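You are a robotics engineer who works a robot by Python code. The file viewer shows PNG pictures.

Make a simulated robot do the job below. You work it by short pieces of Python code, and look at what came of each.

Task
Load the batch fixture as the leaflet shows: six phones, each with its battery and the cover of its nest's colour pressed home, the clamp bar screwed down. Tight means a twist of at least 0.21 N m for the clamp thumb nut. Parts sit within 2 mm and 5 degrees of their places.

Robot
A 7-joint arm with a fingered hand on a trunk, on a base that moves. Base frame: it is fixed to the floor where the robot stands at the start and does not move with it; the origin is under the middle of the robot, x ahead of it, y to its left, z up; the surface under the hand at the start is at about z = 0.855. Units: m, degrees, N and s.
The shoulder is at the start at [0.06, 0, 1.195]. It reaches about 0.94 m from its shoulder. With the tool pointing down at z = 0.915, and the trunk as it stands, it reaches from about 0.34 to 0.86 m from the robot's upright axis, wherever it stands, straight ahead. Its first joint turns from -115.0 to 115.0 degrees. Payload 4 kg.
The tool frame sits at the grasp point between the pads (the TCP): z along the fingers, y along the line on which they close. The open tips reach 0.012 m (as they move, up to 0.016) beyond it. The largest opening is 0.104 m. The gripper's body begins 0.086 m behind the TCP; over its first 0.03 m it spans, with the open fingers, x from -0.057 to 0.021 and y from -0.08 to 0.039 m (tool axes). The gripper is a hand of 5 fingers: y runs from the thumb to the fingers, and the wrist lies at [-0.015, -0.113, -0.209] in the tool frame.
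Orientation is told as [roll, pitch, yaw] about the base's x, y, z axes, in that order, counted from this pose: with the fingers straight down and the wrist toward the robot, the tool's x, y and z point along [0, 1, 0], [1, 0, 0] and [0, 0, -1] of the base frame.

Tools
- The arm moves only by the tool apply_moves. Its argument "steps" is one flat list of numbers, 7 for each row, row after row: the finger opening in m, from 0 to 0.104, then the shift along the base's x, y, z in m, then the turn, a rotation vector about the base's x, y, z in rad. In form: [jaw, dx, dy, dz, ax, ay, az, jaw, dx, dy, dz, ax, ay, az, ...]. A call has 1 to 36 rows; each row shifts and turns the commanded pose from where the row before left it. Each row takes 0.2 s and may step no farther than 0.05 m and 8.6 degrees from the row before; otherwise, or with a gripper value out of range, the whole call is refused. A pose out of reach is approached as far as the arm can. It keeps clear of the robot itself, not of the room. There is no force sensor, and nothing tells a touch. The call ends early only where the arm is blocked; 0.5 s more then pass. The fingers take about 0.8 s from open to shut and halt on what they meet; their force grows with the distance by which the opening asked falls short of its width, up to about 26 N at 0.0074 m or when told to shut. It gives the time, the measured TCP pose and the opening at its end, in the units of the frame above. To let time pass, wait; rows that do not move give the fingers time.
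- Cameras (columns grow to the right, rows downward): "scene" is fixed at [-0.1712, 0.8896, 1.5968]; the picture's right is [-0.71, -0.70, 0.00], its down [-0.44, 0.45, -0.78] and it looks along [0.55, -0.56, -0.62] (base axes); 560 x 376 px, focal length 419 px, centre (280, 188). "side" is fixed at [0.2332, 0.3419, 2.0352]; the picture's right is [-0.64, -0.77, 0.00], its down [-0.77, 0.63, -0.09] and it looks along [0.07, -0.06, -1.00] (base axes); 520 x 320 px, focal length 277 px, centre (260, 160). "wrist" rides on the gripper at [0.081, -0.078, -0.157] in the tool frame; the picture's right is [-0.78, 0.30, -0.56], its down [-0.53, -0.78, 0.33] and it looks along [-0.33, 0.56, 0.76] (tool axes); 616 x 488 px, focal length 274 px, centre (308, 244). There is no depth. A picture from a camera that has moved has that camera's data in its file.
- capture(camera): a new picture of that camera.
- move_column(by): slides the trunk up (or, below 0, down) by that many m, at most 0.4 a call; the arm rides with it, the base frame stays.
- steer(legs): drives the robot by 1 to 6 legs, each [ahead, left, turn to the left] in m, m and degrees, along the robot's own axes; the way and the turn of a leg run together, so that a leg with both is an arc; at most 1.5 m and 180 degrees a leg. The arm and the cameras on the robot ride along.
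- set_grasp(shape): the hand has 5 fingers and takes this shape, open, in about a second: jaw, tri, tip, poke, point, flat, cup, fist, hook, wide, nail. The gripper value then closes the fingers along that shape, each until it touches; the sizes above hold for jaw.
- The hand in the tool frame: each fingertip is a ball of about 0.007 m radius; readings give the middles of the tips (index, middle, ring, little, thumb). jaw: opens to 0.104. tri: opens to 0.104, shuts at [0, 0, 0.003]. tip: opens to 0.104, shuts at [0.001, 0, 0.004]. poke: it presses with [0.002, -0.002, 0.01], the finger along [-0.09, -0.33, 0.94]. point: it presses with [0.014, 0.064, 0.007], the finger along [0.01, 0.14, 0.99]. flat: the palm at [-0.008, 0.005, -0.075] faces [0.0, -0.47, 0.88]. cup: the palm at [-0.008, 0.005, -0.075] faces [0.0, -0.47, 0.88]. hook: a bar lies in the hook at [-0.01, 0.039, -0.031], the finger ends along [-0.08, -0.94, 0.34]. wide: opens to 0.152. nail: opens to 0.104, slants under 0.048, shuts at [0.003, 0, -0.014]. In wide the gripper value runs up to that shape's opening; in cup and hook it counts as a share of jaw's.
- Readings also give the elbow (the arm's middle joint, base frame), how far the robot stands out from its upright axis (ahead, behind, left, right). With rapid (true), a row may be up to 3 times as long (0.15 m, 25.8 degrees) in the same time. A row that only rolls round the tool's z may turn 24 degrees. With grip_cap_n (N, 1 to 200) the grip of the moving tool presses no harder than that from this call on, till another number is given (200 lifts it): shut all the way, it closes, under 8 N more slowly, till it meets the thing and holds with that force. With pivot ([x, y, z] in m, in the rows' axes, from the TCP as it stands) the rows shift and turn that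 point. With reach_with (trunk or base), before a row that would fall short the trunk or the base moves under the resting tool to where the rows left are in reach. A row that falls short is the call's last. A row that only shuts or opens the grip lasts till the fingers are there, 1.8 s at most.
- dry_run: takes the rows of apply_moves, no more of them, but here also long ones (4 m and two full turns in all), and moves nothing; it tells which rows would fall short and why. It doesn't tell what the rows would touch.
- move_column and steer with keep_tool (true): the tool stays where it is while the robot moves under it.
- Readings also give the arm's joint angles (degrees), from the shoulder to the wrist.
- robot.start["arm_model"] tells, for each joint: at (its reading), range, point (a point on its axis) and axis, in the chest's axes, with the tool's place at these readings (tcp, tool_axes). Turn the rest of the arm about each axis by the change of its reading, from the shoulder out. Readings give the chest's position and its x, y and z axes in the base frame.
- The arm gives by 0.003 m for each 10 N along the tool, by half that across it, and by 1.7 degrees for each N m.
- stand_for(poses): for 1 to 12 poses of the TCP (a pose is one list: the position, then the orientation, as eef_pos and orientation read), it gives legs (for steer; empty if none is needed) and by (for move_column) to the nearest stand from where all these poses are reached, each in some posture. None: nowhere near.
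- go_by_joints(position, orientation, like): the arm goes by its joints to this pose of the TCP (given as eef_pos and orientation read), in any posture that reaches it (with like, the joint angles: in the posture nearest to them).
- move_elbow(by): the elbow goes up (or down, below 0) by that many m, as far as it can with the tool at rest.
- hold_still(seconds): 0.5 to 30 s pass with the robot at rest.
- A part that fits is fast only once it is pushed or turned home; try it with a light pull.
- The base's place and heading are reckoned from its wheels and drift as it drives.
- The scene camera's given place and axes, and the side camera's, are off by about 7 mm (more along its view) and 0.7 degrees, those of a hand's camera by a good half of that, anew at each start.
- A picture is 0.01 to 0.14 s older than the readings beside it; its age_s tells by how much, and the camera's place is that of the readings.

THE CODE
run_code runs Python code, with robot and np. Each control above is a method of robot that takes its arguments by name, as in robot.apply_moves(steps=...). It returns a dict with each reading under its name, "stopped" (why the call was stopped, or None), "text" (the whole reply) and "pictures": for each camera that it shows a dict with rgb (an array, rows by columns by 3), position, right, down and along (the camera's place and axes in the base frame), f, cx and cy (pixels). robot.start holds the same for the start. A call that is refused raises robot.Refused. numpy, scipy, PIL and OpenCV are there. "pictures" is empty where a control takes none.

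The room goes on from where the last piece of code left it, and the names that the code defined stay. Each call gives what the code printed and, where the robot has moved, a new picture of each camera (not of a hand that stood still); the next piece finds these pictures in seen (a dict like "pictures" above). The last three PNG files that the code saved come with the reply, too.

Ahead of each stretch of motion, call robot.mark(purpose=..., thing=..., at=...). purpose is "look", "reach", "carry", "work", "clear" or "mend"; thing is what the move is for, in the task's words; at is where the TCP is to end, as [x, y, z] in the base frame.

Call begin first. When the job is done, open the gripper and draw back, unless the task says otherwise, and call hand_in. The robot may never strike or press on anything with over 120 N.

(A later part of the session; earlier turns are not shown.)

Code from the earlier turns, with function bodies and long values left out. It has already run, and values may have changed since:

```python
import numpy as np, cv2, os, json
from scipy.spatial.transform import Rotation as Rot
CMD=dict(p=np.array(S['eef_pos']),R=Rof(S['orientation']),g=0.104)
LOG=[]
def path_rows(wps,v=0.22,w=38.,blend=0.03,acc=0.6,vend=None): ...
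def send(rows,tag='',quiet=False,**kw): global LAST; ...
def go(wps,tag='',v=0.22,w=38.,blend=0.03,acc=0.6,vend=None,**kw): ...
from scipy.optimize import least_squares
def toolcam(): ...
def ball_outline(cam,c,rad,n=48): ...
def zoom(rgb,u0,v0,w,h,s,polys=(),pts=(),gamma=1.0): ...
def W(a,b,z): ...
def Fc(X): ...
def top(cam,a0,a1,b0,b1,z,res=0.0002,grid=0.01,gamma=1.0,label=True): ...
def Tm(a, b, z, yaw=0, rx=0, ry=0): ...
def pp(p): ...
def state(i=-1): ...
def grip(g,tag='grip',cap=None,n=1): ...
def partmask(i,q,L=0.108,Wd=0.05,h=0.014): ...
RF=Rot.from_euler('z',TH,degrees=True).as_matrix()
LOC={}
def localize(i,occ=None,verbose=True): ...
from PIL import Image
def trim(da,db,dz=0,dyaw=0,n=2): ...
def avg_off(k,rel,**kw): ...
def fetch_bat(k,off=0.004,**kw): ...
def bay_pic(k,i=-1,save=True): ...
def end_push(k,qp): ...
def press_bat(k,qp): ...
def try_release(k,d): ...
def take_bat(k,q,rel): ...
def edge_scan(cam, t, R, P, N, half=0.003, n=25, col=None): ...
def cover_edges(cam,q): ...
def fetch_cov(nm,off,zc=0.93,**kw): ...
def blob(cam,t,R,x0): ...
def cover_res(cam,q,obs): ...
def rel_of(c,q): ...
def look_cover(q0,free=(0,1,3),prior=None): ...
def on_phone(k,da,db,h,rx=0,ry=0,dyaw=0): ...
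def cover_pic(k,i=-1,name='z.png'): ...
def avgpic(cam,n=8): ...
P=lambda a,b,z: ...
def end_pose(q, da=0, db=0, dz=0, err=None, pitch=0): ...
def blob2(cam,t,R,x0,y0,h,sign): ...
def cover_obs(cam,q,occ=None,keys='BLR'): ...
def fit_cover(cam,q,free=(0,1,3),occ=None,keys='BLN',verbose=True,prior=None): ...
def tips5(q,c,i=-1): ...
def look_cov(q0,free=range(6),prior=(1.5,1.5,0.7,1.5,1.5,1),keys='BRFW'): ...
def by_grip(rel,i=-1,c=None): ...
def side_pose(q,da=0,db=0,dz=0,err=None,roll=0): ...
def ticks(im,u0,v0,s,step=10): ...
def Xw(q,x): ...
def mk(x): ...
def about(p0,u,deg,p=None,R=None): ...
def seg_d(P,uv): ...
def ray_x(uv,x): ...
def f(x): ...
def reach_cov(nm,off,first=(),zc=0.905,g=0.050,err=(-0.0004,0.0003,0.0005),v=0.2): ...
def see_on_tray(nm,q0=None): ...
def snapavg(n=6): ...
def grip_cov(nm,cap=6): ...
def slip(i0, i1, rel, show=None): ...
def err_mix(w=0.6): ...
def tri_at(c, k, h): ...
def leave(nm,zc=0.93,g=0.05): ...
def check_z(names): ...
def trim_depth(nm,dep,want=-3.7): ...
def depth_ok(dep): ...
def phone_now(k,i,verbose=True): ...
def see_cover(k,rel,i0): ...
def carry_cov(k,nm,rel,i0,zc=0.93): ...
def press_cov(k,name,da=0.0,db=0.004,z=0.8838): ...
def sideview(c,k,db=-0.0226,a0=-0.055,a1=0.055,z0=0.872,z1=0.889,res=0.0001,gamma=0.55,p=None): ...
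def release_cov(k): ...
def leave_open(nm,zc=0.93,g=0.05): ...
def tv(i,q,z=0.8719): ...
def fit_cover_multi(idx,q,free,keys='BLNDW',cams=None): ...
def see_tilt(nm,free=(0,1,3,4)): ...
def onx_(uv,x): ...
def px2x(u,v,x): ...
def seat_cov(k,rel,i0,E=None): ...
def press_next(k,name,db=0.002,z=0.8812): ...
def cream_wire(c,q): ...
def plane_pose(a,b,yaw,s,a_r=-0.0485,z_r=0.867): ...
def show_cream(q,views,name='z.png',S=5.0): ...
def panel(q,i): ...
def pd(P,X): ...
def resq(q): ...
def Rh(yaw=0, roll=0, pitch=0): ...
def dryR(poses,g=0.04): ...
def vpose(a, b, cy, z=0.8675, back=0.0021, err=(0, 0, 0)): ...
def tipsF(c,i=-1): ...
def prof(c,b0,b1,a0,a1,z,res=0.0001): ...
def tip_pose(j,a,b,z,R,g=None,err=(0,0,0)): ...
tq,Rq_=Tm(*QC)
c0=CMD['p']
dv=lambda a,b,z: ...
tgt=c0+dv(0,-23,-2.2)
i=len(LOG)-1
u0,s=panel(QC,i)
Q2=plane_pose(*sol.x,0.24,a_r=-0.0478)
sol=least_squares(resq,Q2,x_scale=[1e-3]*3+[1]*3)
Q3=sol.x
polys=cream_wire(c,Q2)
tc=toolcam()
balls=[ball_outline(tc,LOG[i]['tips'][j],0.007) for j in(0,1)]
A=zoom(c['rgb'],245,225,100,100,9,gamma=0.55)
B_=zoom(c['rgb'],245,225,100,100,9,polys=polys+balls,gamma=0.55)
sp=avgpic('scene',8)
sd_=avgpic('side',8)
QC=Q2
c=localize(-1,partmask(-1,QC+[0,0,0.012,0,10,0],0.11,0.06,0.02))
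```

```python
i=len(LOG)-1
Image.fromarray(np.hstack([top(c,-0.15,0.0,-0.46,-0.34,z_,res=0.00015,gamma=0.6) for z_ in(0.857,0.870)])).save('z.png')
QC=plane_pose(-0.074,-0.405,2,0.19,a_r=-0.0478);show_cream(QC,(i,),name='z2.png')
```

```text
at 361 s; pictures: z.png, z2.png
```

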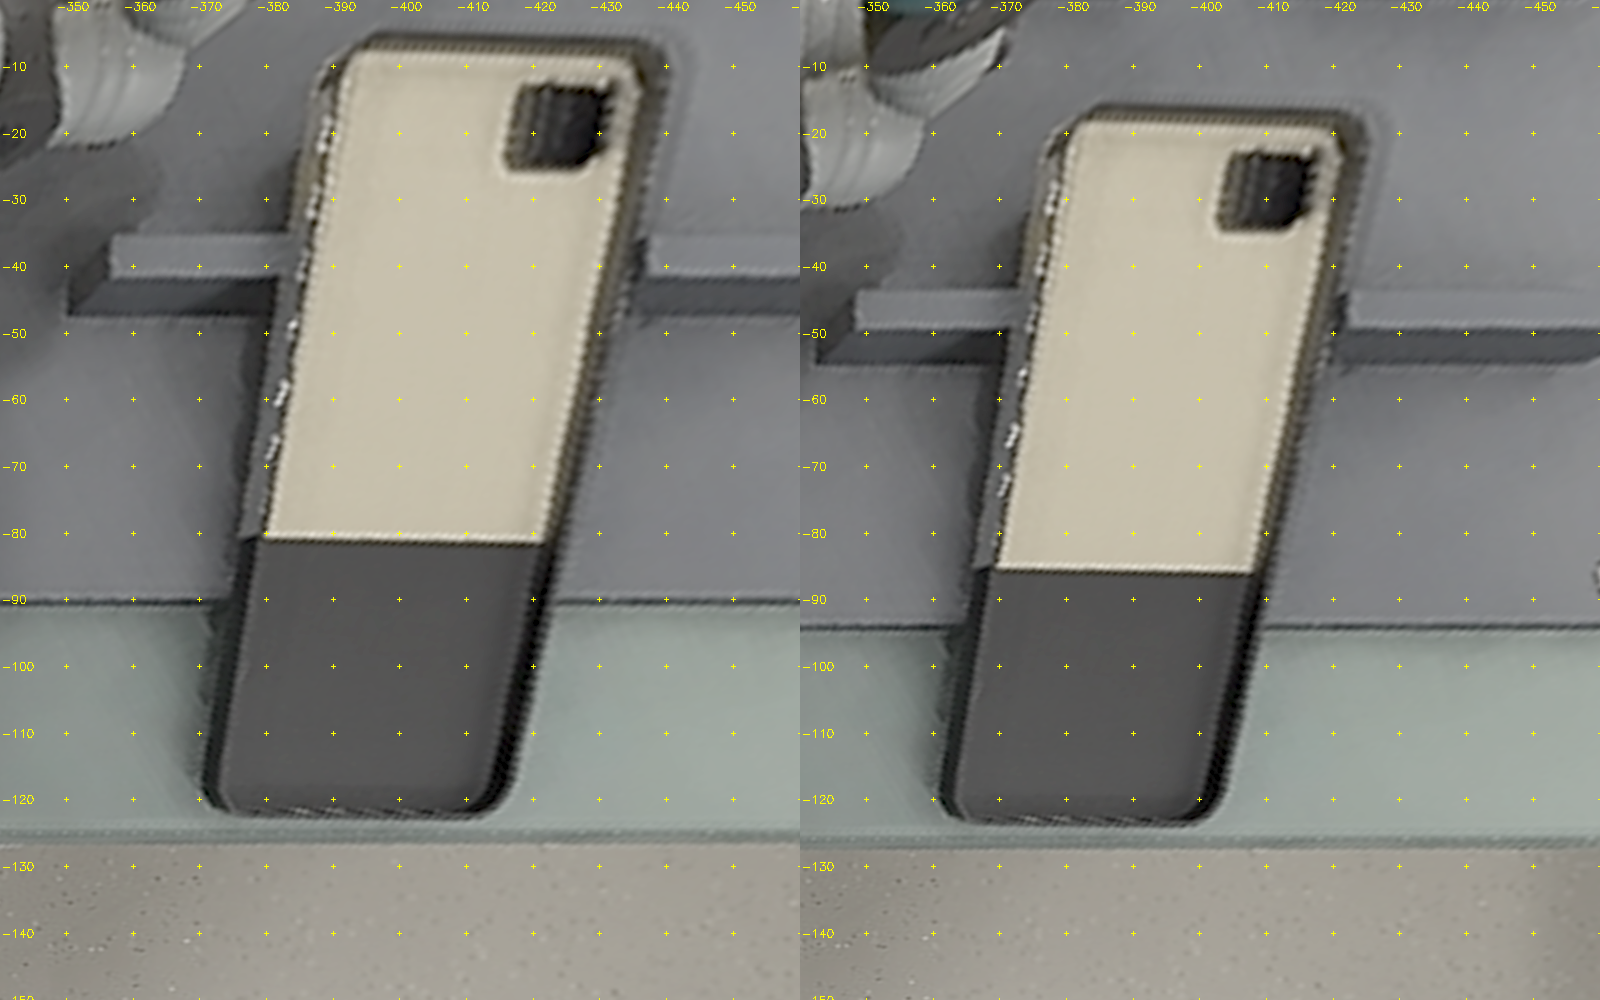

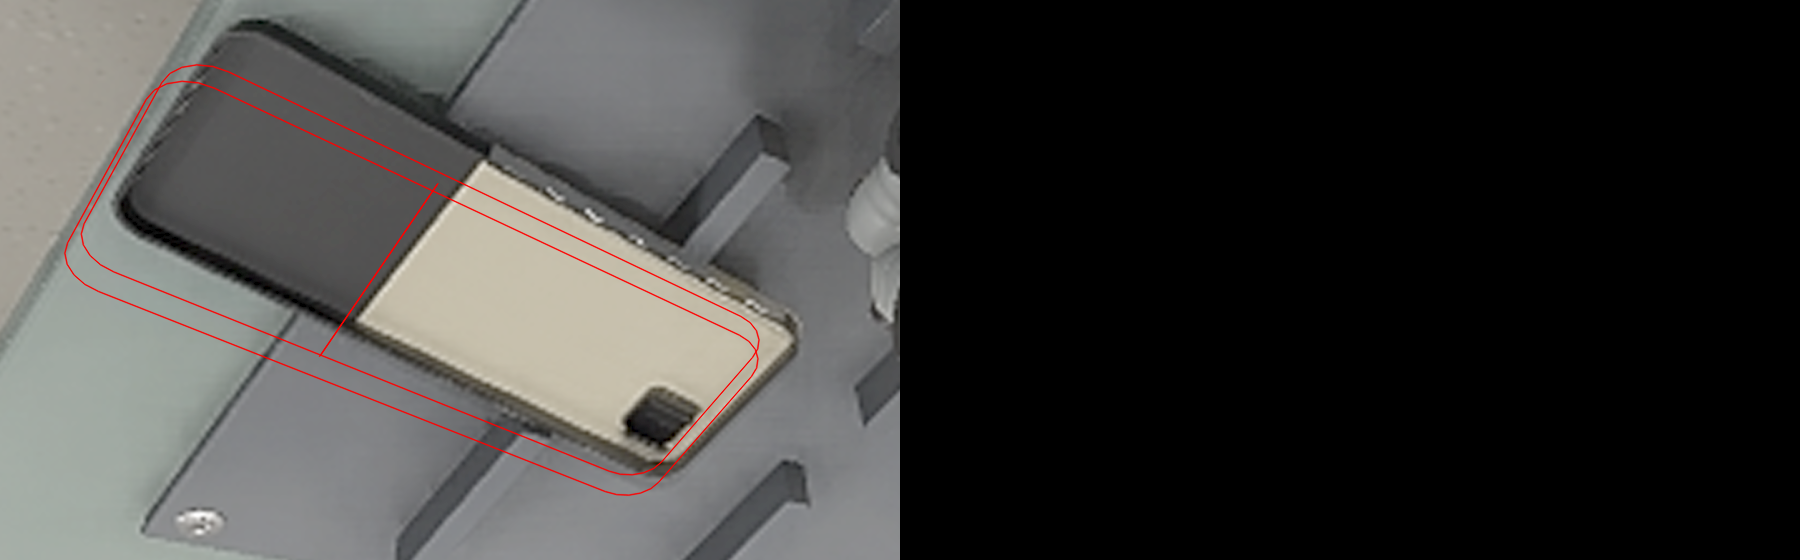

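```python
i=len(LOG)-1;u0,s=panel(QC,i)
OB=[(i,0,np.array([(268,24),(490,143),(620,214),(770,303)])/s+u0),(i,1,np.array([(135,228),(355,330),(500,402),(630,465),(750,402),(170,105)])/s+u0),(i,2,np.array([(484,160),(357,318)])/s+u0)]
sol=least_squares(lambda x:resq(plane_pose(x[0],x[1],x[2],x[3],a_r=-0.0478)),[-0.070,-0.396,-2,0.19],x_scale=[1e-3,1e-3,1,0.01]);QC=plane_pose(*sol.x,a_r=-0.0478);print(pp(QC),sol.x[3],sol.fun.round(1))
print('near wall middle',(Fc(Xw(QC,[-51.2,0,4.7]))*1e3).round(1),'right edge at rail',(Fc(Xw(QC,[22,-22.6,0]))*1e3).round(1))
Rp=Rh(0,-5);E=(0.0003,-0.0004,0.0003)
t,R=tip_pose(1,-0.1335,-0.3975,0.8603,Rp,0.034,E)
robot.mark(purpose='mend',thing='cream cover: get behind its near wall',at=list(t))
c0=CMD['p'];wps=[(c0+[0,0,0.018],CMD['R'],0.01),(W(-0.075,-0.385,0.91),Rh(0,-25,-5),0.034),(t+RF@np.array([0.002,0,0.026]),R,0.034),(t+[0,0,0.012],R,0.034),(t,R,0.034)]
rows=path_rows(wps,v=0.12,w=34,blend=0.012,acc=0.25,vend=0.08);print(len(rows),robot.dry_run(steps=[float(x) for r_ in rows for x in r_])['text'][:40])
r=send(rows,'behind cream cover');state();snapavg(4)
c=localize(-1,partmask(-1,QC+[0,0,0.005,0,0,0],0.11,0.052,0.01));print(tipsF(c))
Image.fromarray(top(c,-0.15,-0.06,-0.45,-0.35,0.857,res=0.0001,gamma=0.6)).save('z.png')
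```

```text
a -71.20 b -396.06 z 861.40 yaw 0.18 rx -0.04 ry -13.46 0.23934922446333626 [-1.7 -1.3 -0.8 -1.7 -0.8 -2.2 -1.7 -1.6 -0.3  0.6  0.7 -0.8]
near wall middle [-122.1 -396.2  854.1] right edge at rail [ -49.7 -418.6  866.5]
15 every row is in reach
fingertips at the 
# 275 behind cream cover t 365.4 pos [0.2691, -0.1836, 0.8664] ori [-0.1, 4.6, 93.7] w 0.0348 stopped None | cmd [ 0.2685 -0.182   0.8664] [-0.    5.   94.07] q [80.1, 58.2, 23.2, 96.9, -8.0, 57.9, -149.7]
  tcp(F) mm [-141.47 -421.53  867.02] ori [-0.17  4.66 -0.39] meas-cmd(F) [ 0.63 -1.09  0.66] w 0.0348 tips [[7.9, 24.0, 3.4], [-7.8, 23.4, 3.3], [-0.4, -24.5, 3.2]]
  loc 276 ['L0', 'L1', 'L2', 'L3', 'L4', 'L5', 'cv_nr', 'fx_nr'] rms 0.08 shift(F) [-1.15  0.15 -0.24] [0.01 0.   0.  ] true-cmd(F) [-0.51 -0.94  0.42]
[[-150.3, -397.7, 861.4], [-134.6, -398.4, 861.6], [-142.4, -446.1, 865.6]]
at 365 s; pictures: scene, wrist, side, z.png
```

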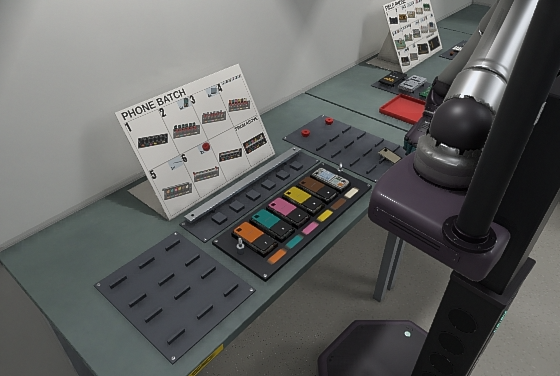

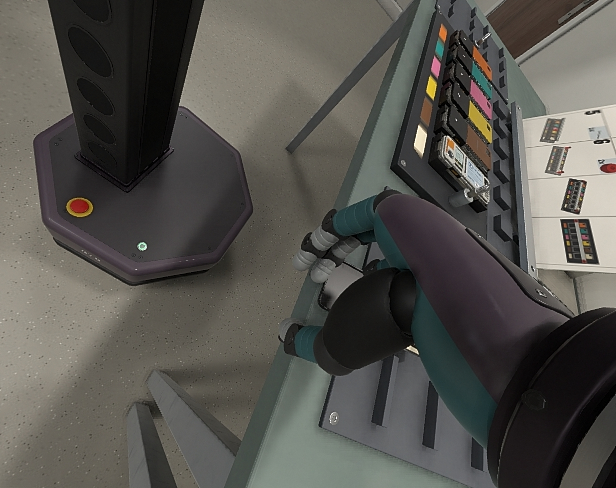

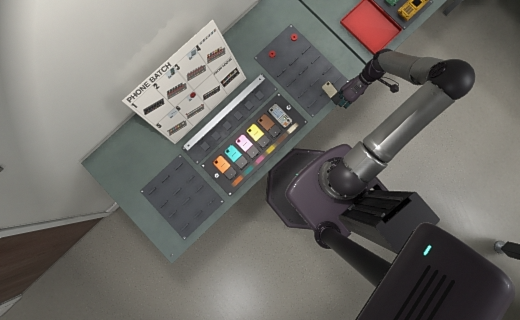

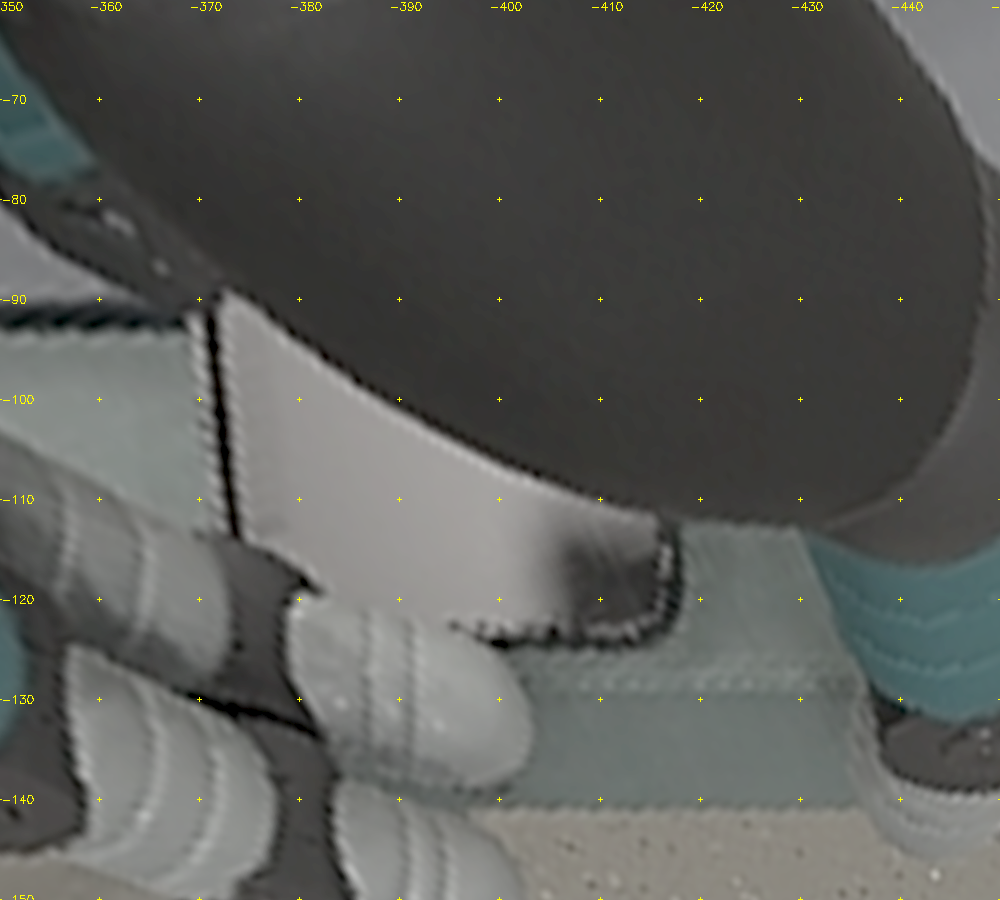

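```python
c0=CMD['p'].copy();b0=np.array([-134.6,861.6]);e_a=-1.0   # the arm runs about 1 mm ahead when it moves forward
def ball(a,z,db=0.4): return (c0+RF@np.array([a-b0[0]+e_a,db,z-b0[1]])*1e-3,CMD['R'],0.034)
wps=[(c0+RF@np.array([1.0,0.2,-3.6])*1e-3,CMD['R'],0.034),ball(-127.5,857.9),ball(-96.5,865.3),ball(-87.5,865.3)]
robot.mark(purpose='mend',thing='cream cover: push it onto both rails',at=list(wps[-1][0]))
go(wps,'push cream cover',v=0.025,acc=0.1,blend=0.002);state();snapavg(4)
c=localize(-1,partmask(-1,QC+[0.04,0,0.012,0,0,0],0.12,0.06,0.02));print(tipsF(c))
sp=avgpic('scene',8);sd_=avgpic('side',8)
Image.fromarray(np.hstack([zoom(sp['rgb'],350,125,60,50,14,gamma=0.6),zoom(sd_['rgb'],295,60,60,50,14,gamma=0.6)])).save('z2.png')
Image.fromarray(top(c,-0.11,0.04,-0.45,-0.35,0.8615,res=0.00015,gamma=0.6)).save('z.png')
```

```text
# 277 push cream cover t 368.3 pos [0.3152, -0.1781, 0.8696] ori [-0.2, 4.7, 94.0] w 0.0348 stopped None | cmd [ 0.3144 -0.1784  0.8701] [-0.    5.   94.07] q [75.2, 59.6, 24.7, 92.9, -6.8, 59.5, -145.7]
  tcp(F) mm [ -94.96 -419.44  869.6 ] ori [-0.22  4.73 -0.02] meas-cmd(F) [ 1.04  0.59 -0.46] w 0.0348 tips [[7.9, 24.0, 3.4], [-11.5, 24.1, 4.4], [-0.4, -24.5, 3.2]]
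  loc 278 ['L0', 'L1', 'L2', 'L3', 'L4', 'L5', 'cv_nl', 'cv_nr', 'fx_nr'] rms 0.17 shift(F) [-0.27 -0.85  0.85] [ 0.01 -0.    0.04] true-cmd(F) [ 0.77 -0.25  0.39]
[[-103.1, -396.7, 865.1], [-83.7, -396.6, 864.1], [-94.8, -445.0, 869.3]]
at 368 s; pictures: scene, wrist, side, z2.png, z.png
```

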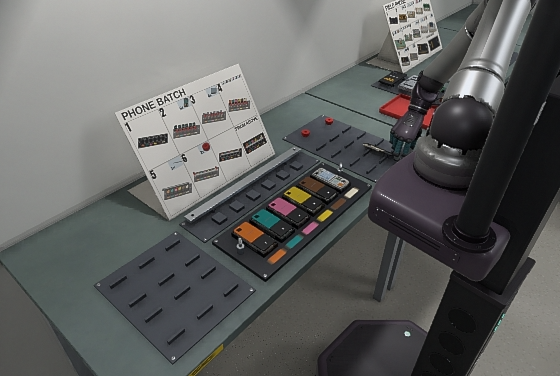

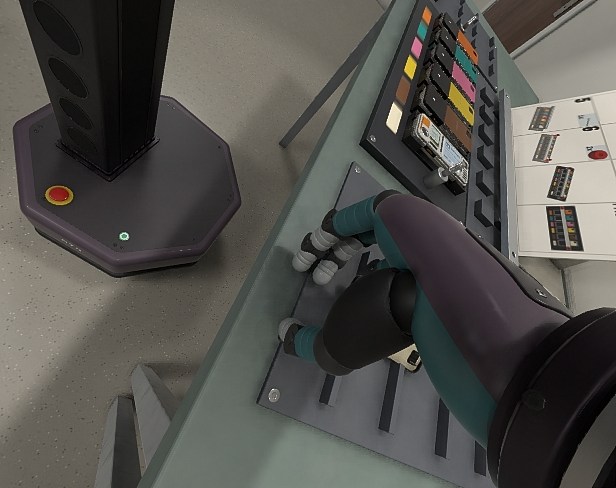

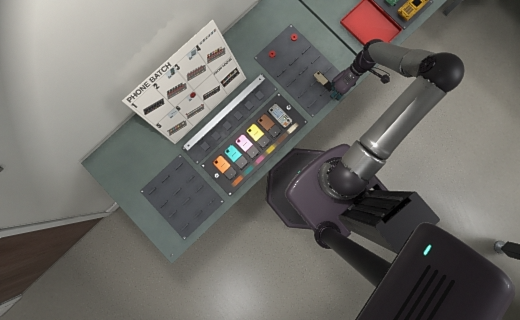

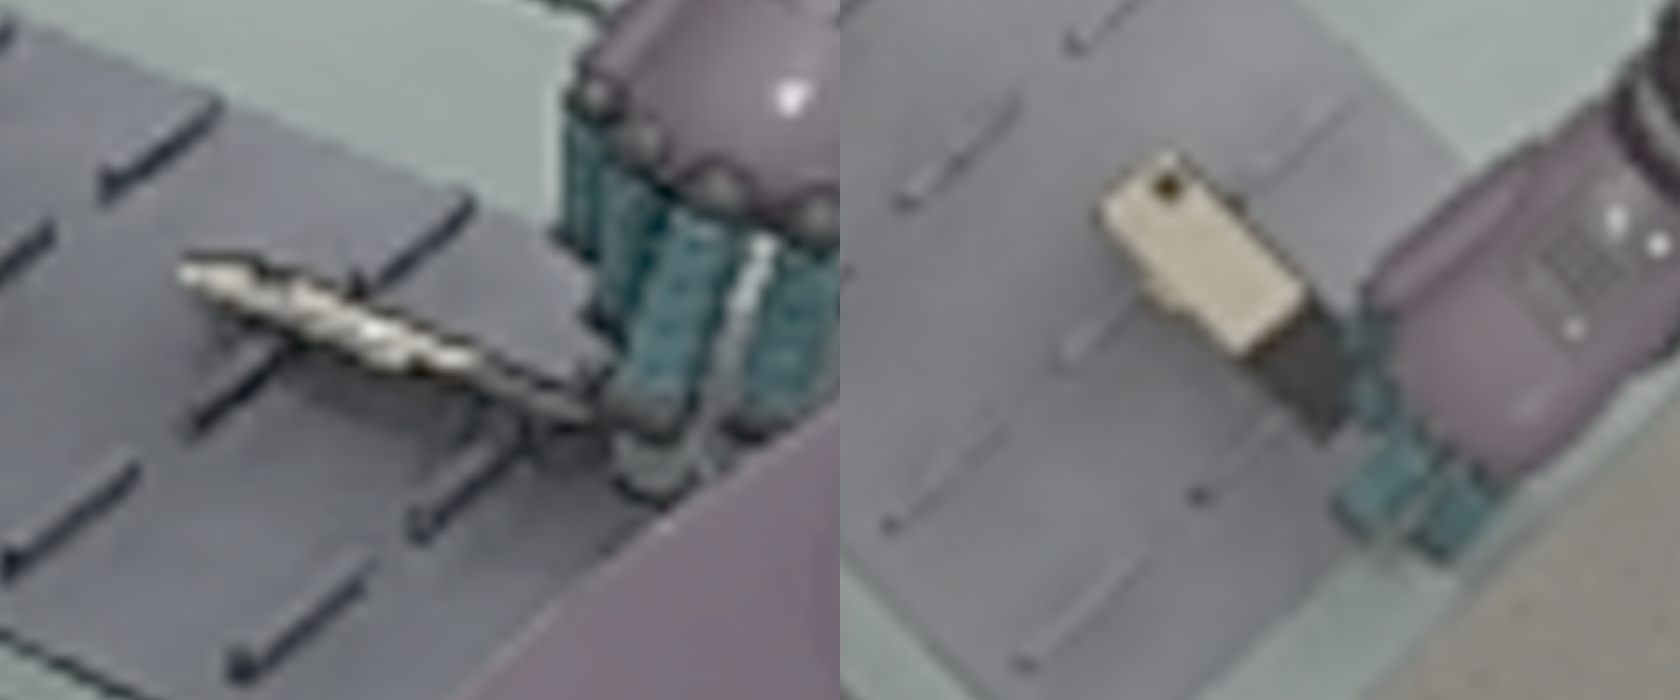

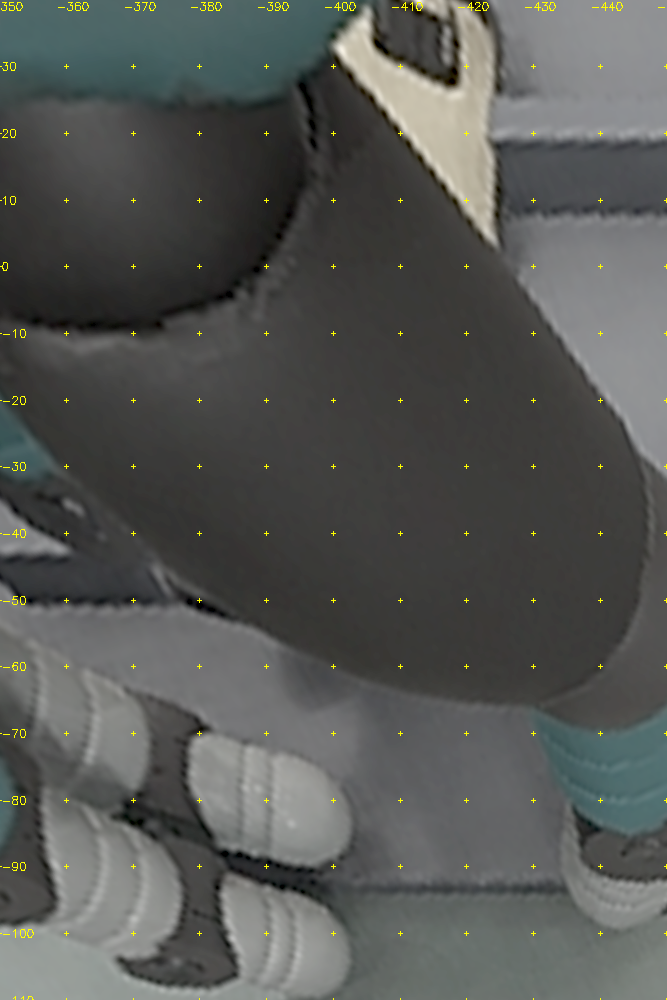

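```python
Rq=Rh(0,-52,0);g=0.050;E=(0.0005,-0.0015,0.0008)
t,R=tip_pose(0,-0.0235,-0.366,0.8655,Rq,g,E)
robot.mark(purpose='mend',thing='cream cover: reach under its raised edge',at=list(t))
c0=CMD['p']
wps=[(c0+RF@np.array([-0.002,0,0.016]),CMD['R'],0.036),(W(-0.075,-0.405,0.915),Rh(0,-18,0),0.045),(t+RF@np.array([-0.003,0,0.028]),R,g),(t+[0,0,0.012],R,g),(t,R,g)]
rows=path_rows(wps,v=0.12,w=34,blend=0.012,acc=0.25,vend=0.08);print(len(rows),robot.dry_run(steps=[float(x) for r_ in rows for x in r_])['text'][:40])
p,Rr=CMD['p'].copy(),CMD['R'].copy()
for r_ in rows:
    p=p+r_[1:4];Rr=Rot.from_rotvec(r_[4:7]).as_matrix()@Rr;y=r_[0]*500+7;print([(Fc(p+Rr@np.array(x)*1e-3)*1e3).round(0).tolist() for x in([-8.3,y,4.3],[0,-y,3])],end=' ')
r=send(rows,'beside cream cover');state();snapavg(5)
QC=np.array([-0.014,-0.403,0.8655,0,22,0])
c=localize(-1,partmask(-1,QC+[0,0,0.005,0,0,0],0.115,0.056,0.01));print(tipsF(c))
show_cream(QC,(len(LOG)-1,),name='z.png')
```

```text
14 every row is in reach
fingertips at the 
[[-88.0, -396.0, 869.0], [-97.0, -445.0, 875.0]] [[-87.0, -394.0, 881.0], [-96.0, -444.0, 888.0]] [[-77.0, -385.0, 892.0], [-85.0, -439.0, 906.0]] [[-65.0, -378.0, 901.0], [-73.0, -433.0, 921.0]] [[-54.0, -374.0, 899.0], [-62.0, -428.0, 926.0]] [[-43.0, -371.0, 897.0], [-51.0, -422.0, 931.0]] [[-32.0, -369.0, 896.0], [-41.0, -417.0, 935.0]] [[-23.0, -367.0, 894.0], [-31.0, -411.0, 939.0]] [[-15.0, -365.0, 893.0], [-23.0, -406.0, 942.0]] [[-10.0, -365.0, 889.0], [-18.0, -403.0, 940.0]] [[-8.0, -365.0, 879.0], [-16.0, -403.0, 930.0]] [[-7.0, -365.0, 871.0], [-15.0, -403.0, 922.0]] [[-7.0, -365.0, 866.0], [-15.0, -403.0, 918.0]] [[-7.0, -365.0, 864.0], [-15.0, -403.0, 916.0]] # 279 beside cream cover t 372.0 pos [0.3928, -0.1344, 0.8931] ori [0.0, 51.8, 94.1] w 0.0488 stopped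 None | cmd [ 0.3921 -0.1335  0.8923] [-0.   52.   94.07] q [19.1, 45.0, -8.9, 116.5, -30.3, 13.3, -89.8]
  tcp(F) mm [ -13.99 -381.1   892.67] ori [-0.04 51.79  0.01] meas-cmd(F) [ 1.31 -0.25  0.38] w 0.0488 tips [[8.6, 32.1, 3.8], [-9.1, 30.3, 3.3], [-0.3, -31.7, 2.2]]
  loc 280 ['bt_fr', 'bt_nr', 'cv_nl', 'cv_nr', 'fx_fr'] rms 0.30 shift(F) [-0.03 -1.22  1.25] [-0.14  0.09 -0.07] true-cmd(F) [ 1.27 -1.47  1.64]
[[-22.7, -365.5, 866.3], [-5.0, -366.2, 868.0], [-13.7, -403.6, 917.5]]
at 372 s; pictures: scene, wrist, side, z.png
```

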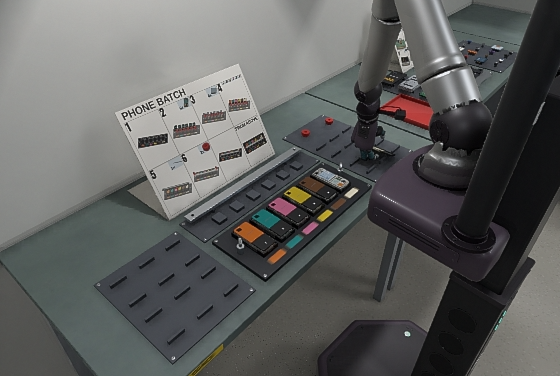

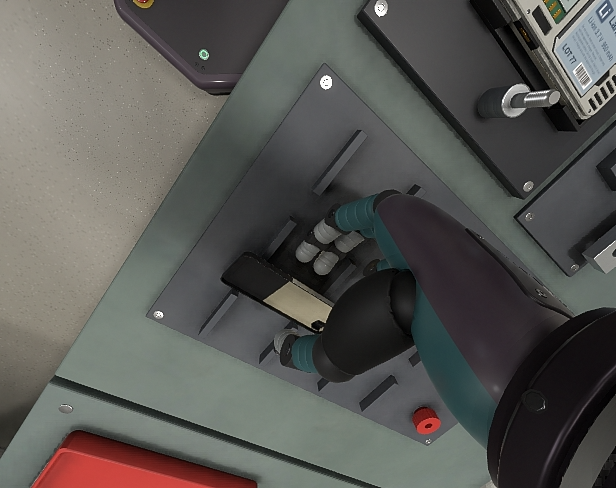

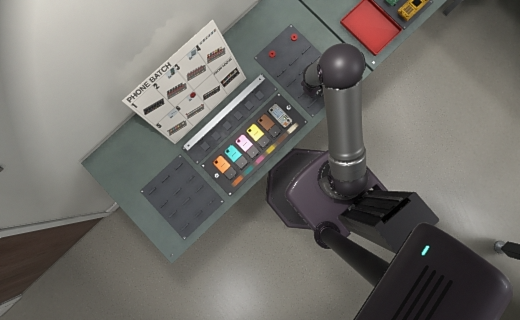

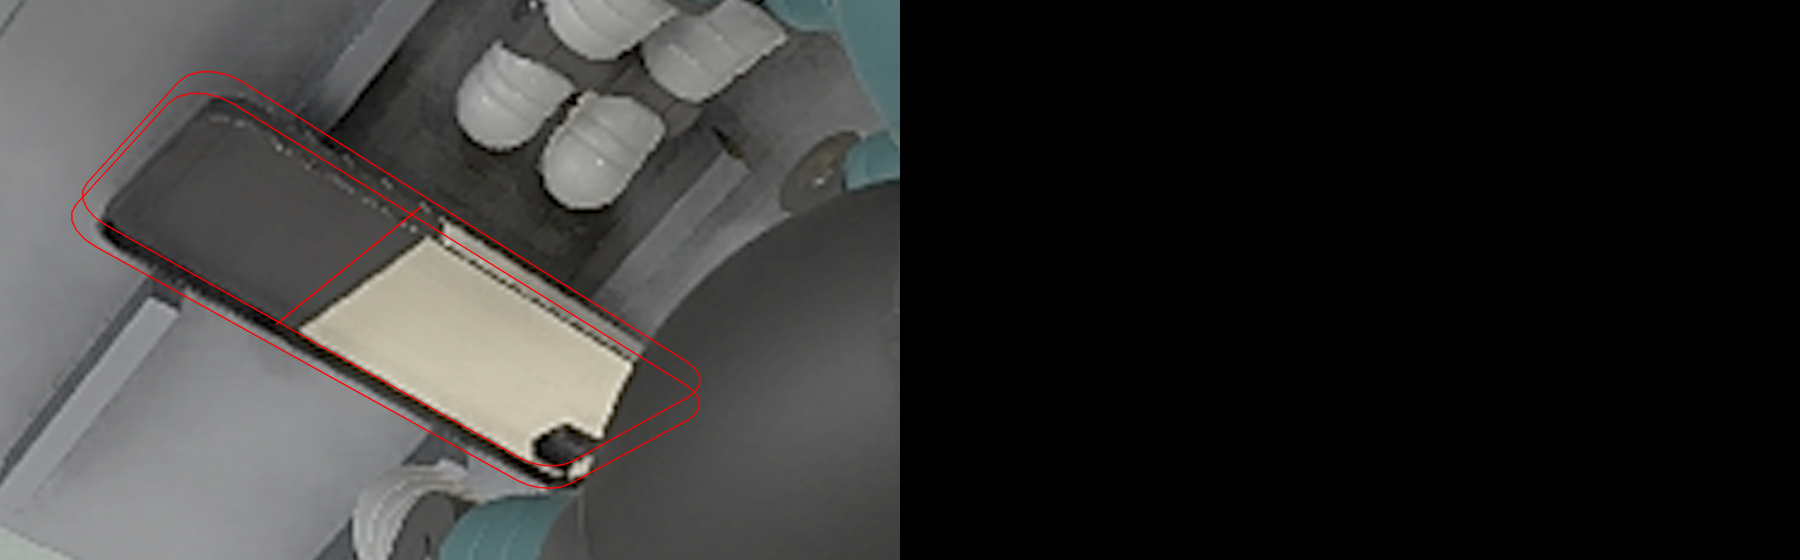

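```python
i=len(LOG)-1;u0,s=panel(QC,i)
OB=[(i,0,np.array([(260,96),(447,219),(560,291),(640,343)])/s+u0),(i,1,np.array([(115,247),(290,340),(420,412),(540,478),(160,160)])/s+u0),(i,2,np.array([(430,238),(301,329)])/s+u0)]
def lean(a,bR,yaw):
    th=np.arctan2(0.010,-0.3997-bR);return np.array([a,bR+0.0226*np.cos(th),0.857+0.0226*np.sin(th),yaw,np.degrees(th),0])
sol=least_squares(lambda x:resq(lean(*x)),[-0.0095,-0.424,0],x_scale=[1e-3,1e-3,1]);QC=lean(*sol.x);print(pp(QC),sol.x,sol.fun.round(1))
sol=least_squares(resq,QC,x_scale=[1e-3]*3+[1]*3);print(pp(sol.x),sol.fun.round(1))
tips5(QC,c);print('left edge',(Fc(Xw(QC,[-5,22.6,0]))*1e3).round(1))
show_cream(QC,(i,),name='z.png')
Image.fromarray(np.hstack([top(LOC[j],-0.07,0.05,-0.49,-0.39,0.867,res=0.00015,gamma=0.6) for j in (274,i)])).save('z2.png')
```

```text
a -9.31 b -401.81 z 866.07 yaw 0.02 rx 23.67 ry 0.00 [-0.0093 -0.4225  0.0219] [-0.8 -2.  -2.1 -2.4 -0.1 -1.2 -1.2 -1.4 -0.2  0.3 -0.7]
a -9.09 b -403.20 z 864.15 yaw -0.57 rx 26.42 ry 0.93 [ 0.9 -0.2 -0.3 -0.6  0.6 -0.4 -0.5 -0.6  0.1 -0.1  0.9]
  tips in part frame [[-13.3, 33.3, -14.4], [4.4, 33.4, -12.5], [21.1, 80.6, 37.5], [31.1, 87.1, 40.8], [-4.4, 19.0, 47.8]]
left edge [ -14.3 -381.1  875.1]
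at 372 s; pictures: z.png, z2.png
```

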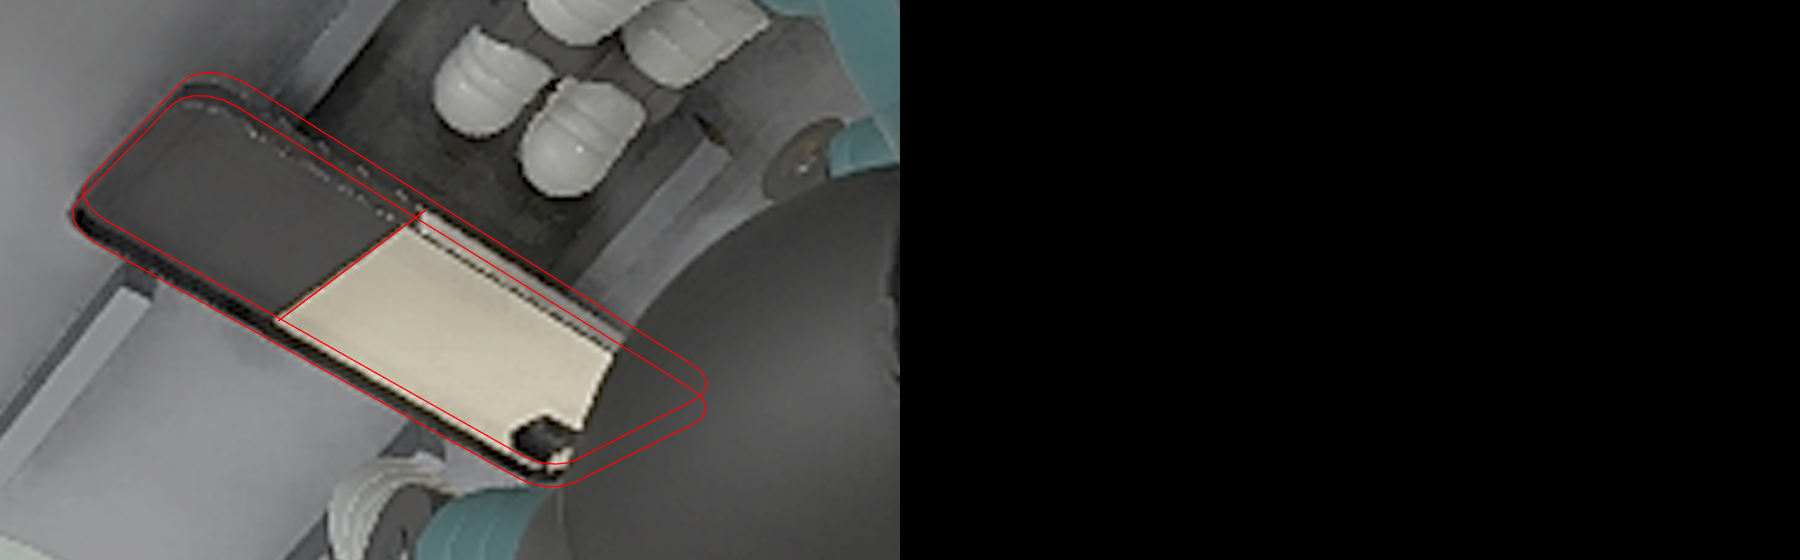

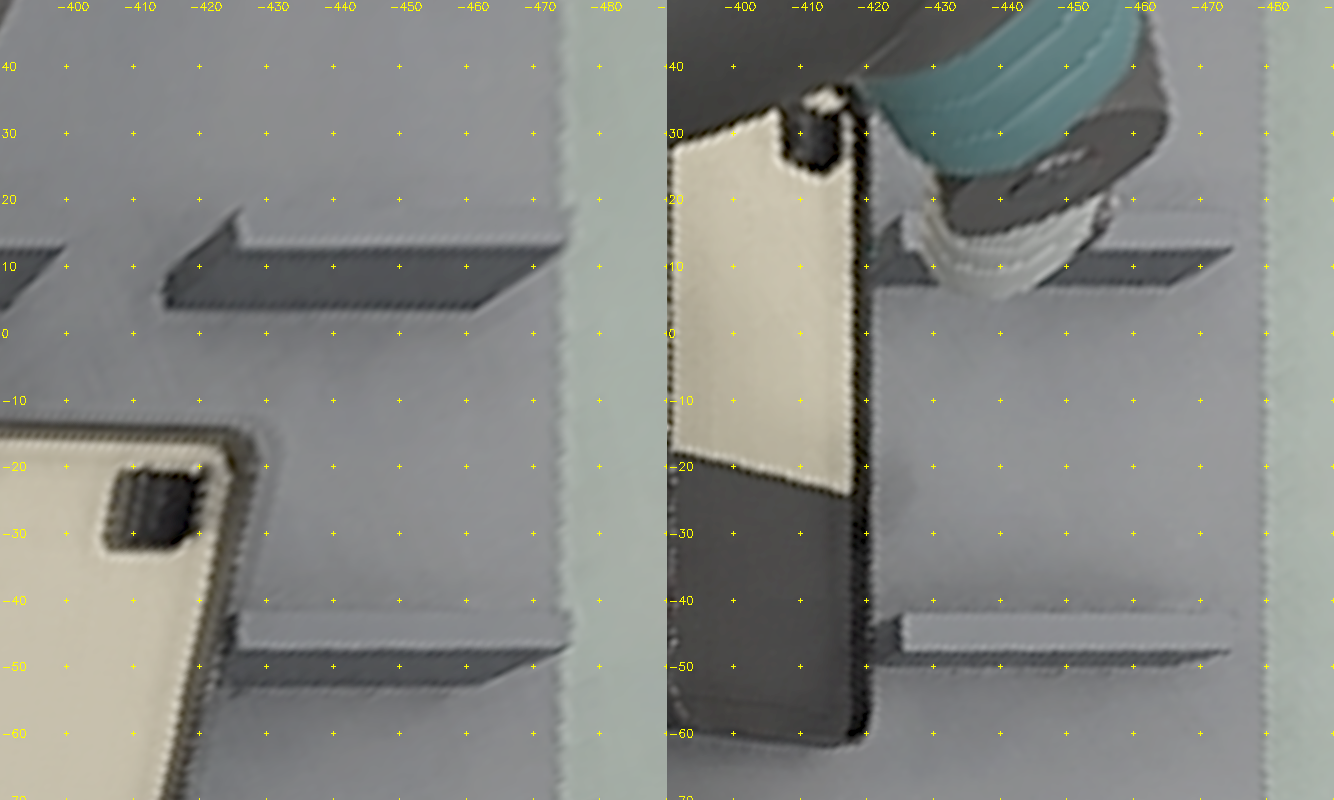

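```python
c0=CMD['p'].copy();b0=np.array([-365.8,866.8])
def ball(b,z): return (c0+RF@np.array([0,b-b0[0],z-b0[1]])*1e-3,CMD['R'],0.05)
wps=[ball(-372,865.4),ball(-384,865.4)]
for th in (26,35,45,55,65,75,85,95,105,115,124):
    r_=np.interp(th,[24,90,124],[37.5,31.5,31]);T=np.radians(th);Pz=857+4.7*max(np.cos(T),0)
    wps.append(ball(-425.2+r_*np.cos(T)+11.7*np.sin(T),Pz+r_*np.sin(T)-11.7*np.cos(T)))
print([((w[0]-c0)@RF*1e3+[0,*b0])[1:].round(1).tolist() for w in wps])
robot.mark(purpose='mend',thing='cream cover: turn it face up',at=list(wps[-1][0]))
go(wps,'turn cream cover',v=0.03,acc=0.1,blend=0.003);state();snapavg(5)
QC=np.array([-0.0093,-0.437,0.8695,0,-6,0])
c=localize(-1,partmask(-1,QC,0.115,0.066,0.01));print(tipsF(c))
Image.fromarray(top(c,-0.075,0.055,-0.49,-0.38,0.8695,res=0.00015,gamma=0.6)).save('z.png')
```

```text
[[-372.0, 865.4], [-384.0, 865.4], [-386.5, 867.1], [-388.6, 872.2], [-391.8, 877.2], [-395.7, 881.4], [-400.3, 884.7], [-405.4, 886.9], [-410.8, 888.2], [-416.3, 889.3], [-422.0, 890.2], [-427.8, 890.2], [-432.8, 889.2]]
# 281 turn cream cover t 375.4 pos [0.3988, -0.2011, 0.9147] ori [0.0, 51.8, 94.1] w 0.0496 stopped None | cmd [ 0.3969 -0.2004  0.9147] [-0.   52.   94.07] q [33.2, 43.6, -2.4, 109.9, -30.6, 19.6, -100.5]
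  tcp(F) mm [ -13.66 -448.4   914.75] ori [-0.15 51.86 -0.06] meas-cmd(F) [ 1.64 -0.52  0.02] w 0.0496 tips [[8.6, 32.1, 3.8], [-8.4, 31.7, 4.3], [-0.3, -31.7, 2.2]]
  loc 282 ['bt_nr', 'cv_nr', 'fx_fr'] rms 0.31 shift(F) [-1.28 -1.93  0.85] [ 0.01 -0.01 -0.02] true-cmd(F) [ 0.36 -2.45  0.87]
[[-23.5, -433.5, 888.0], [-6.5, -434.1, 888.0], [-14.7, -471.6, 939.2]]
at 375 s; pictures: scene, wrist, side, z.png
```

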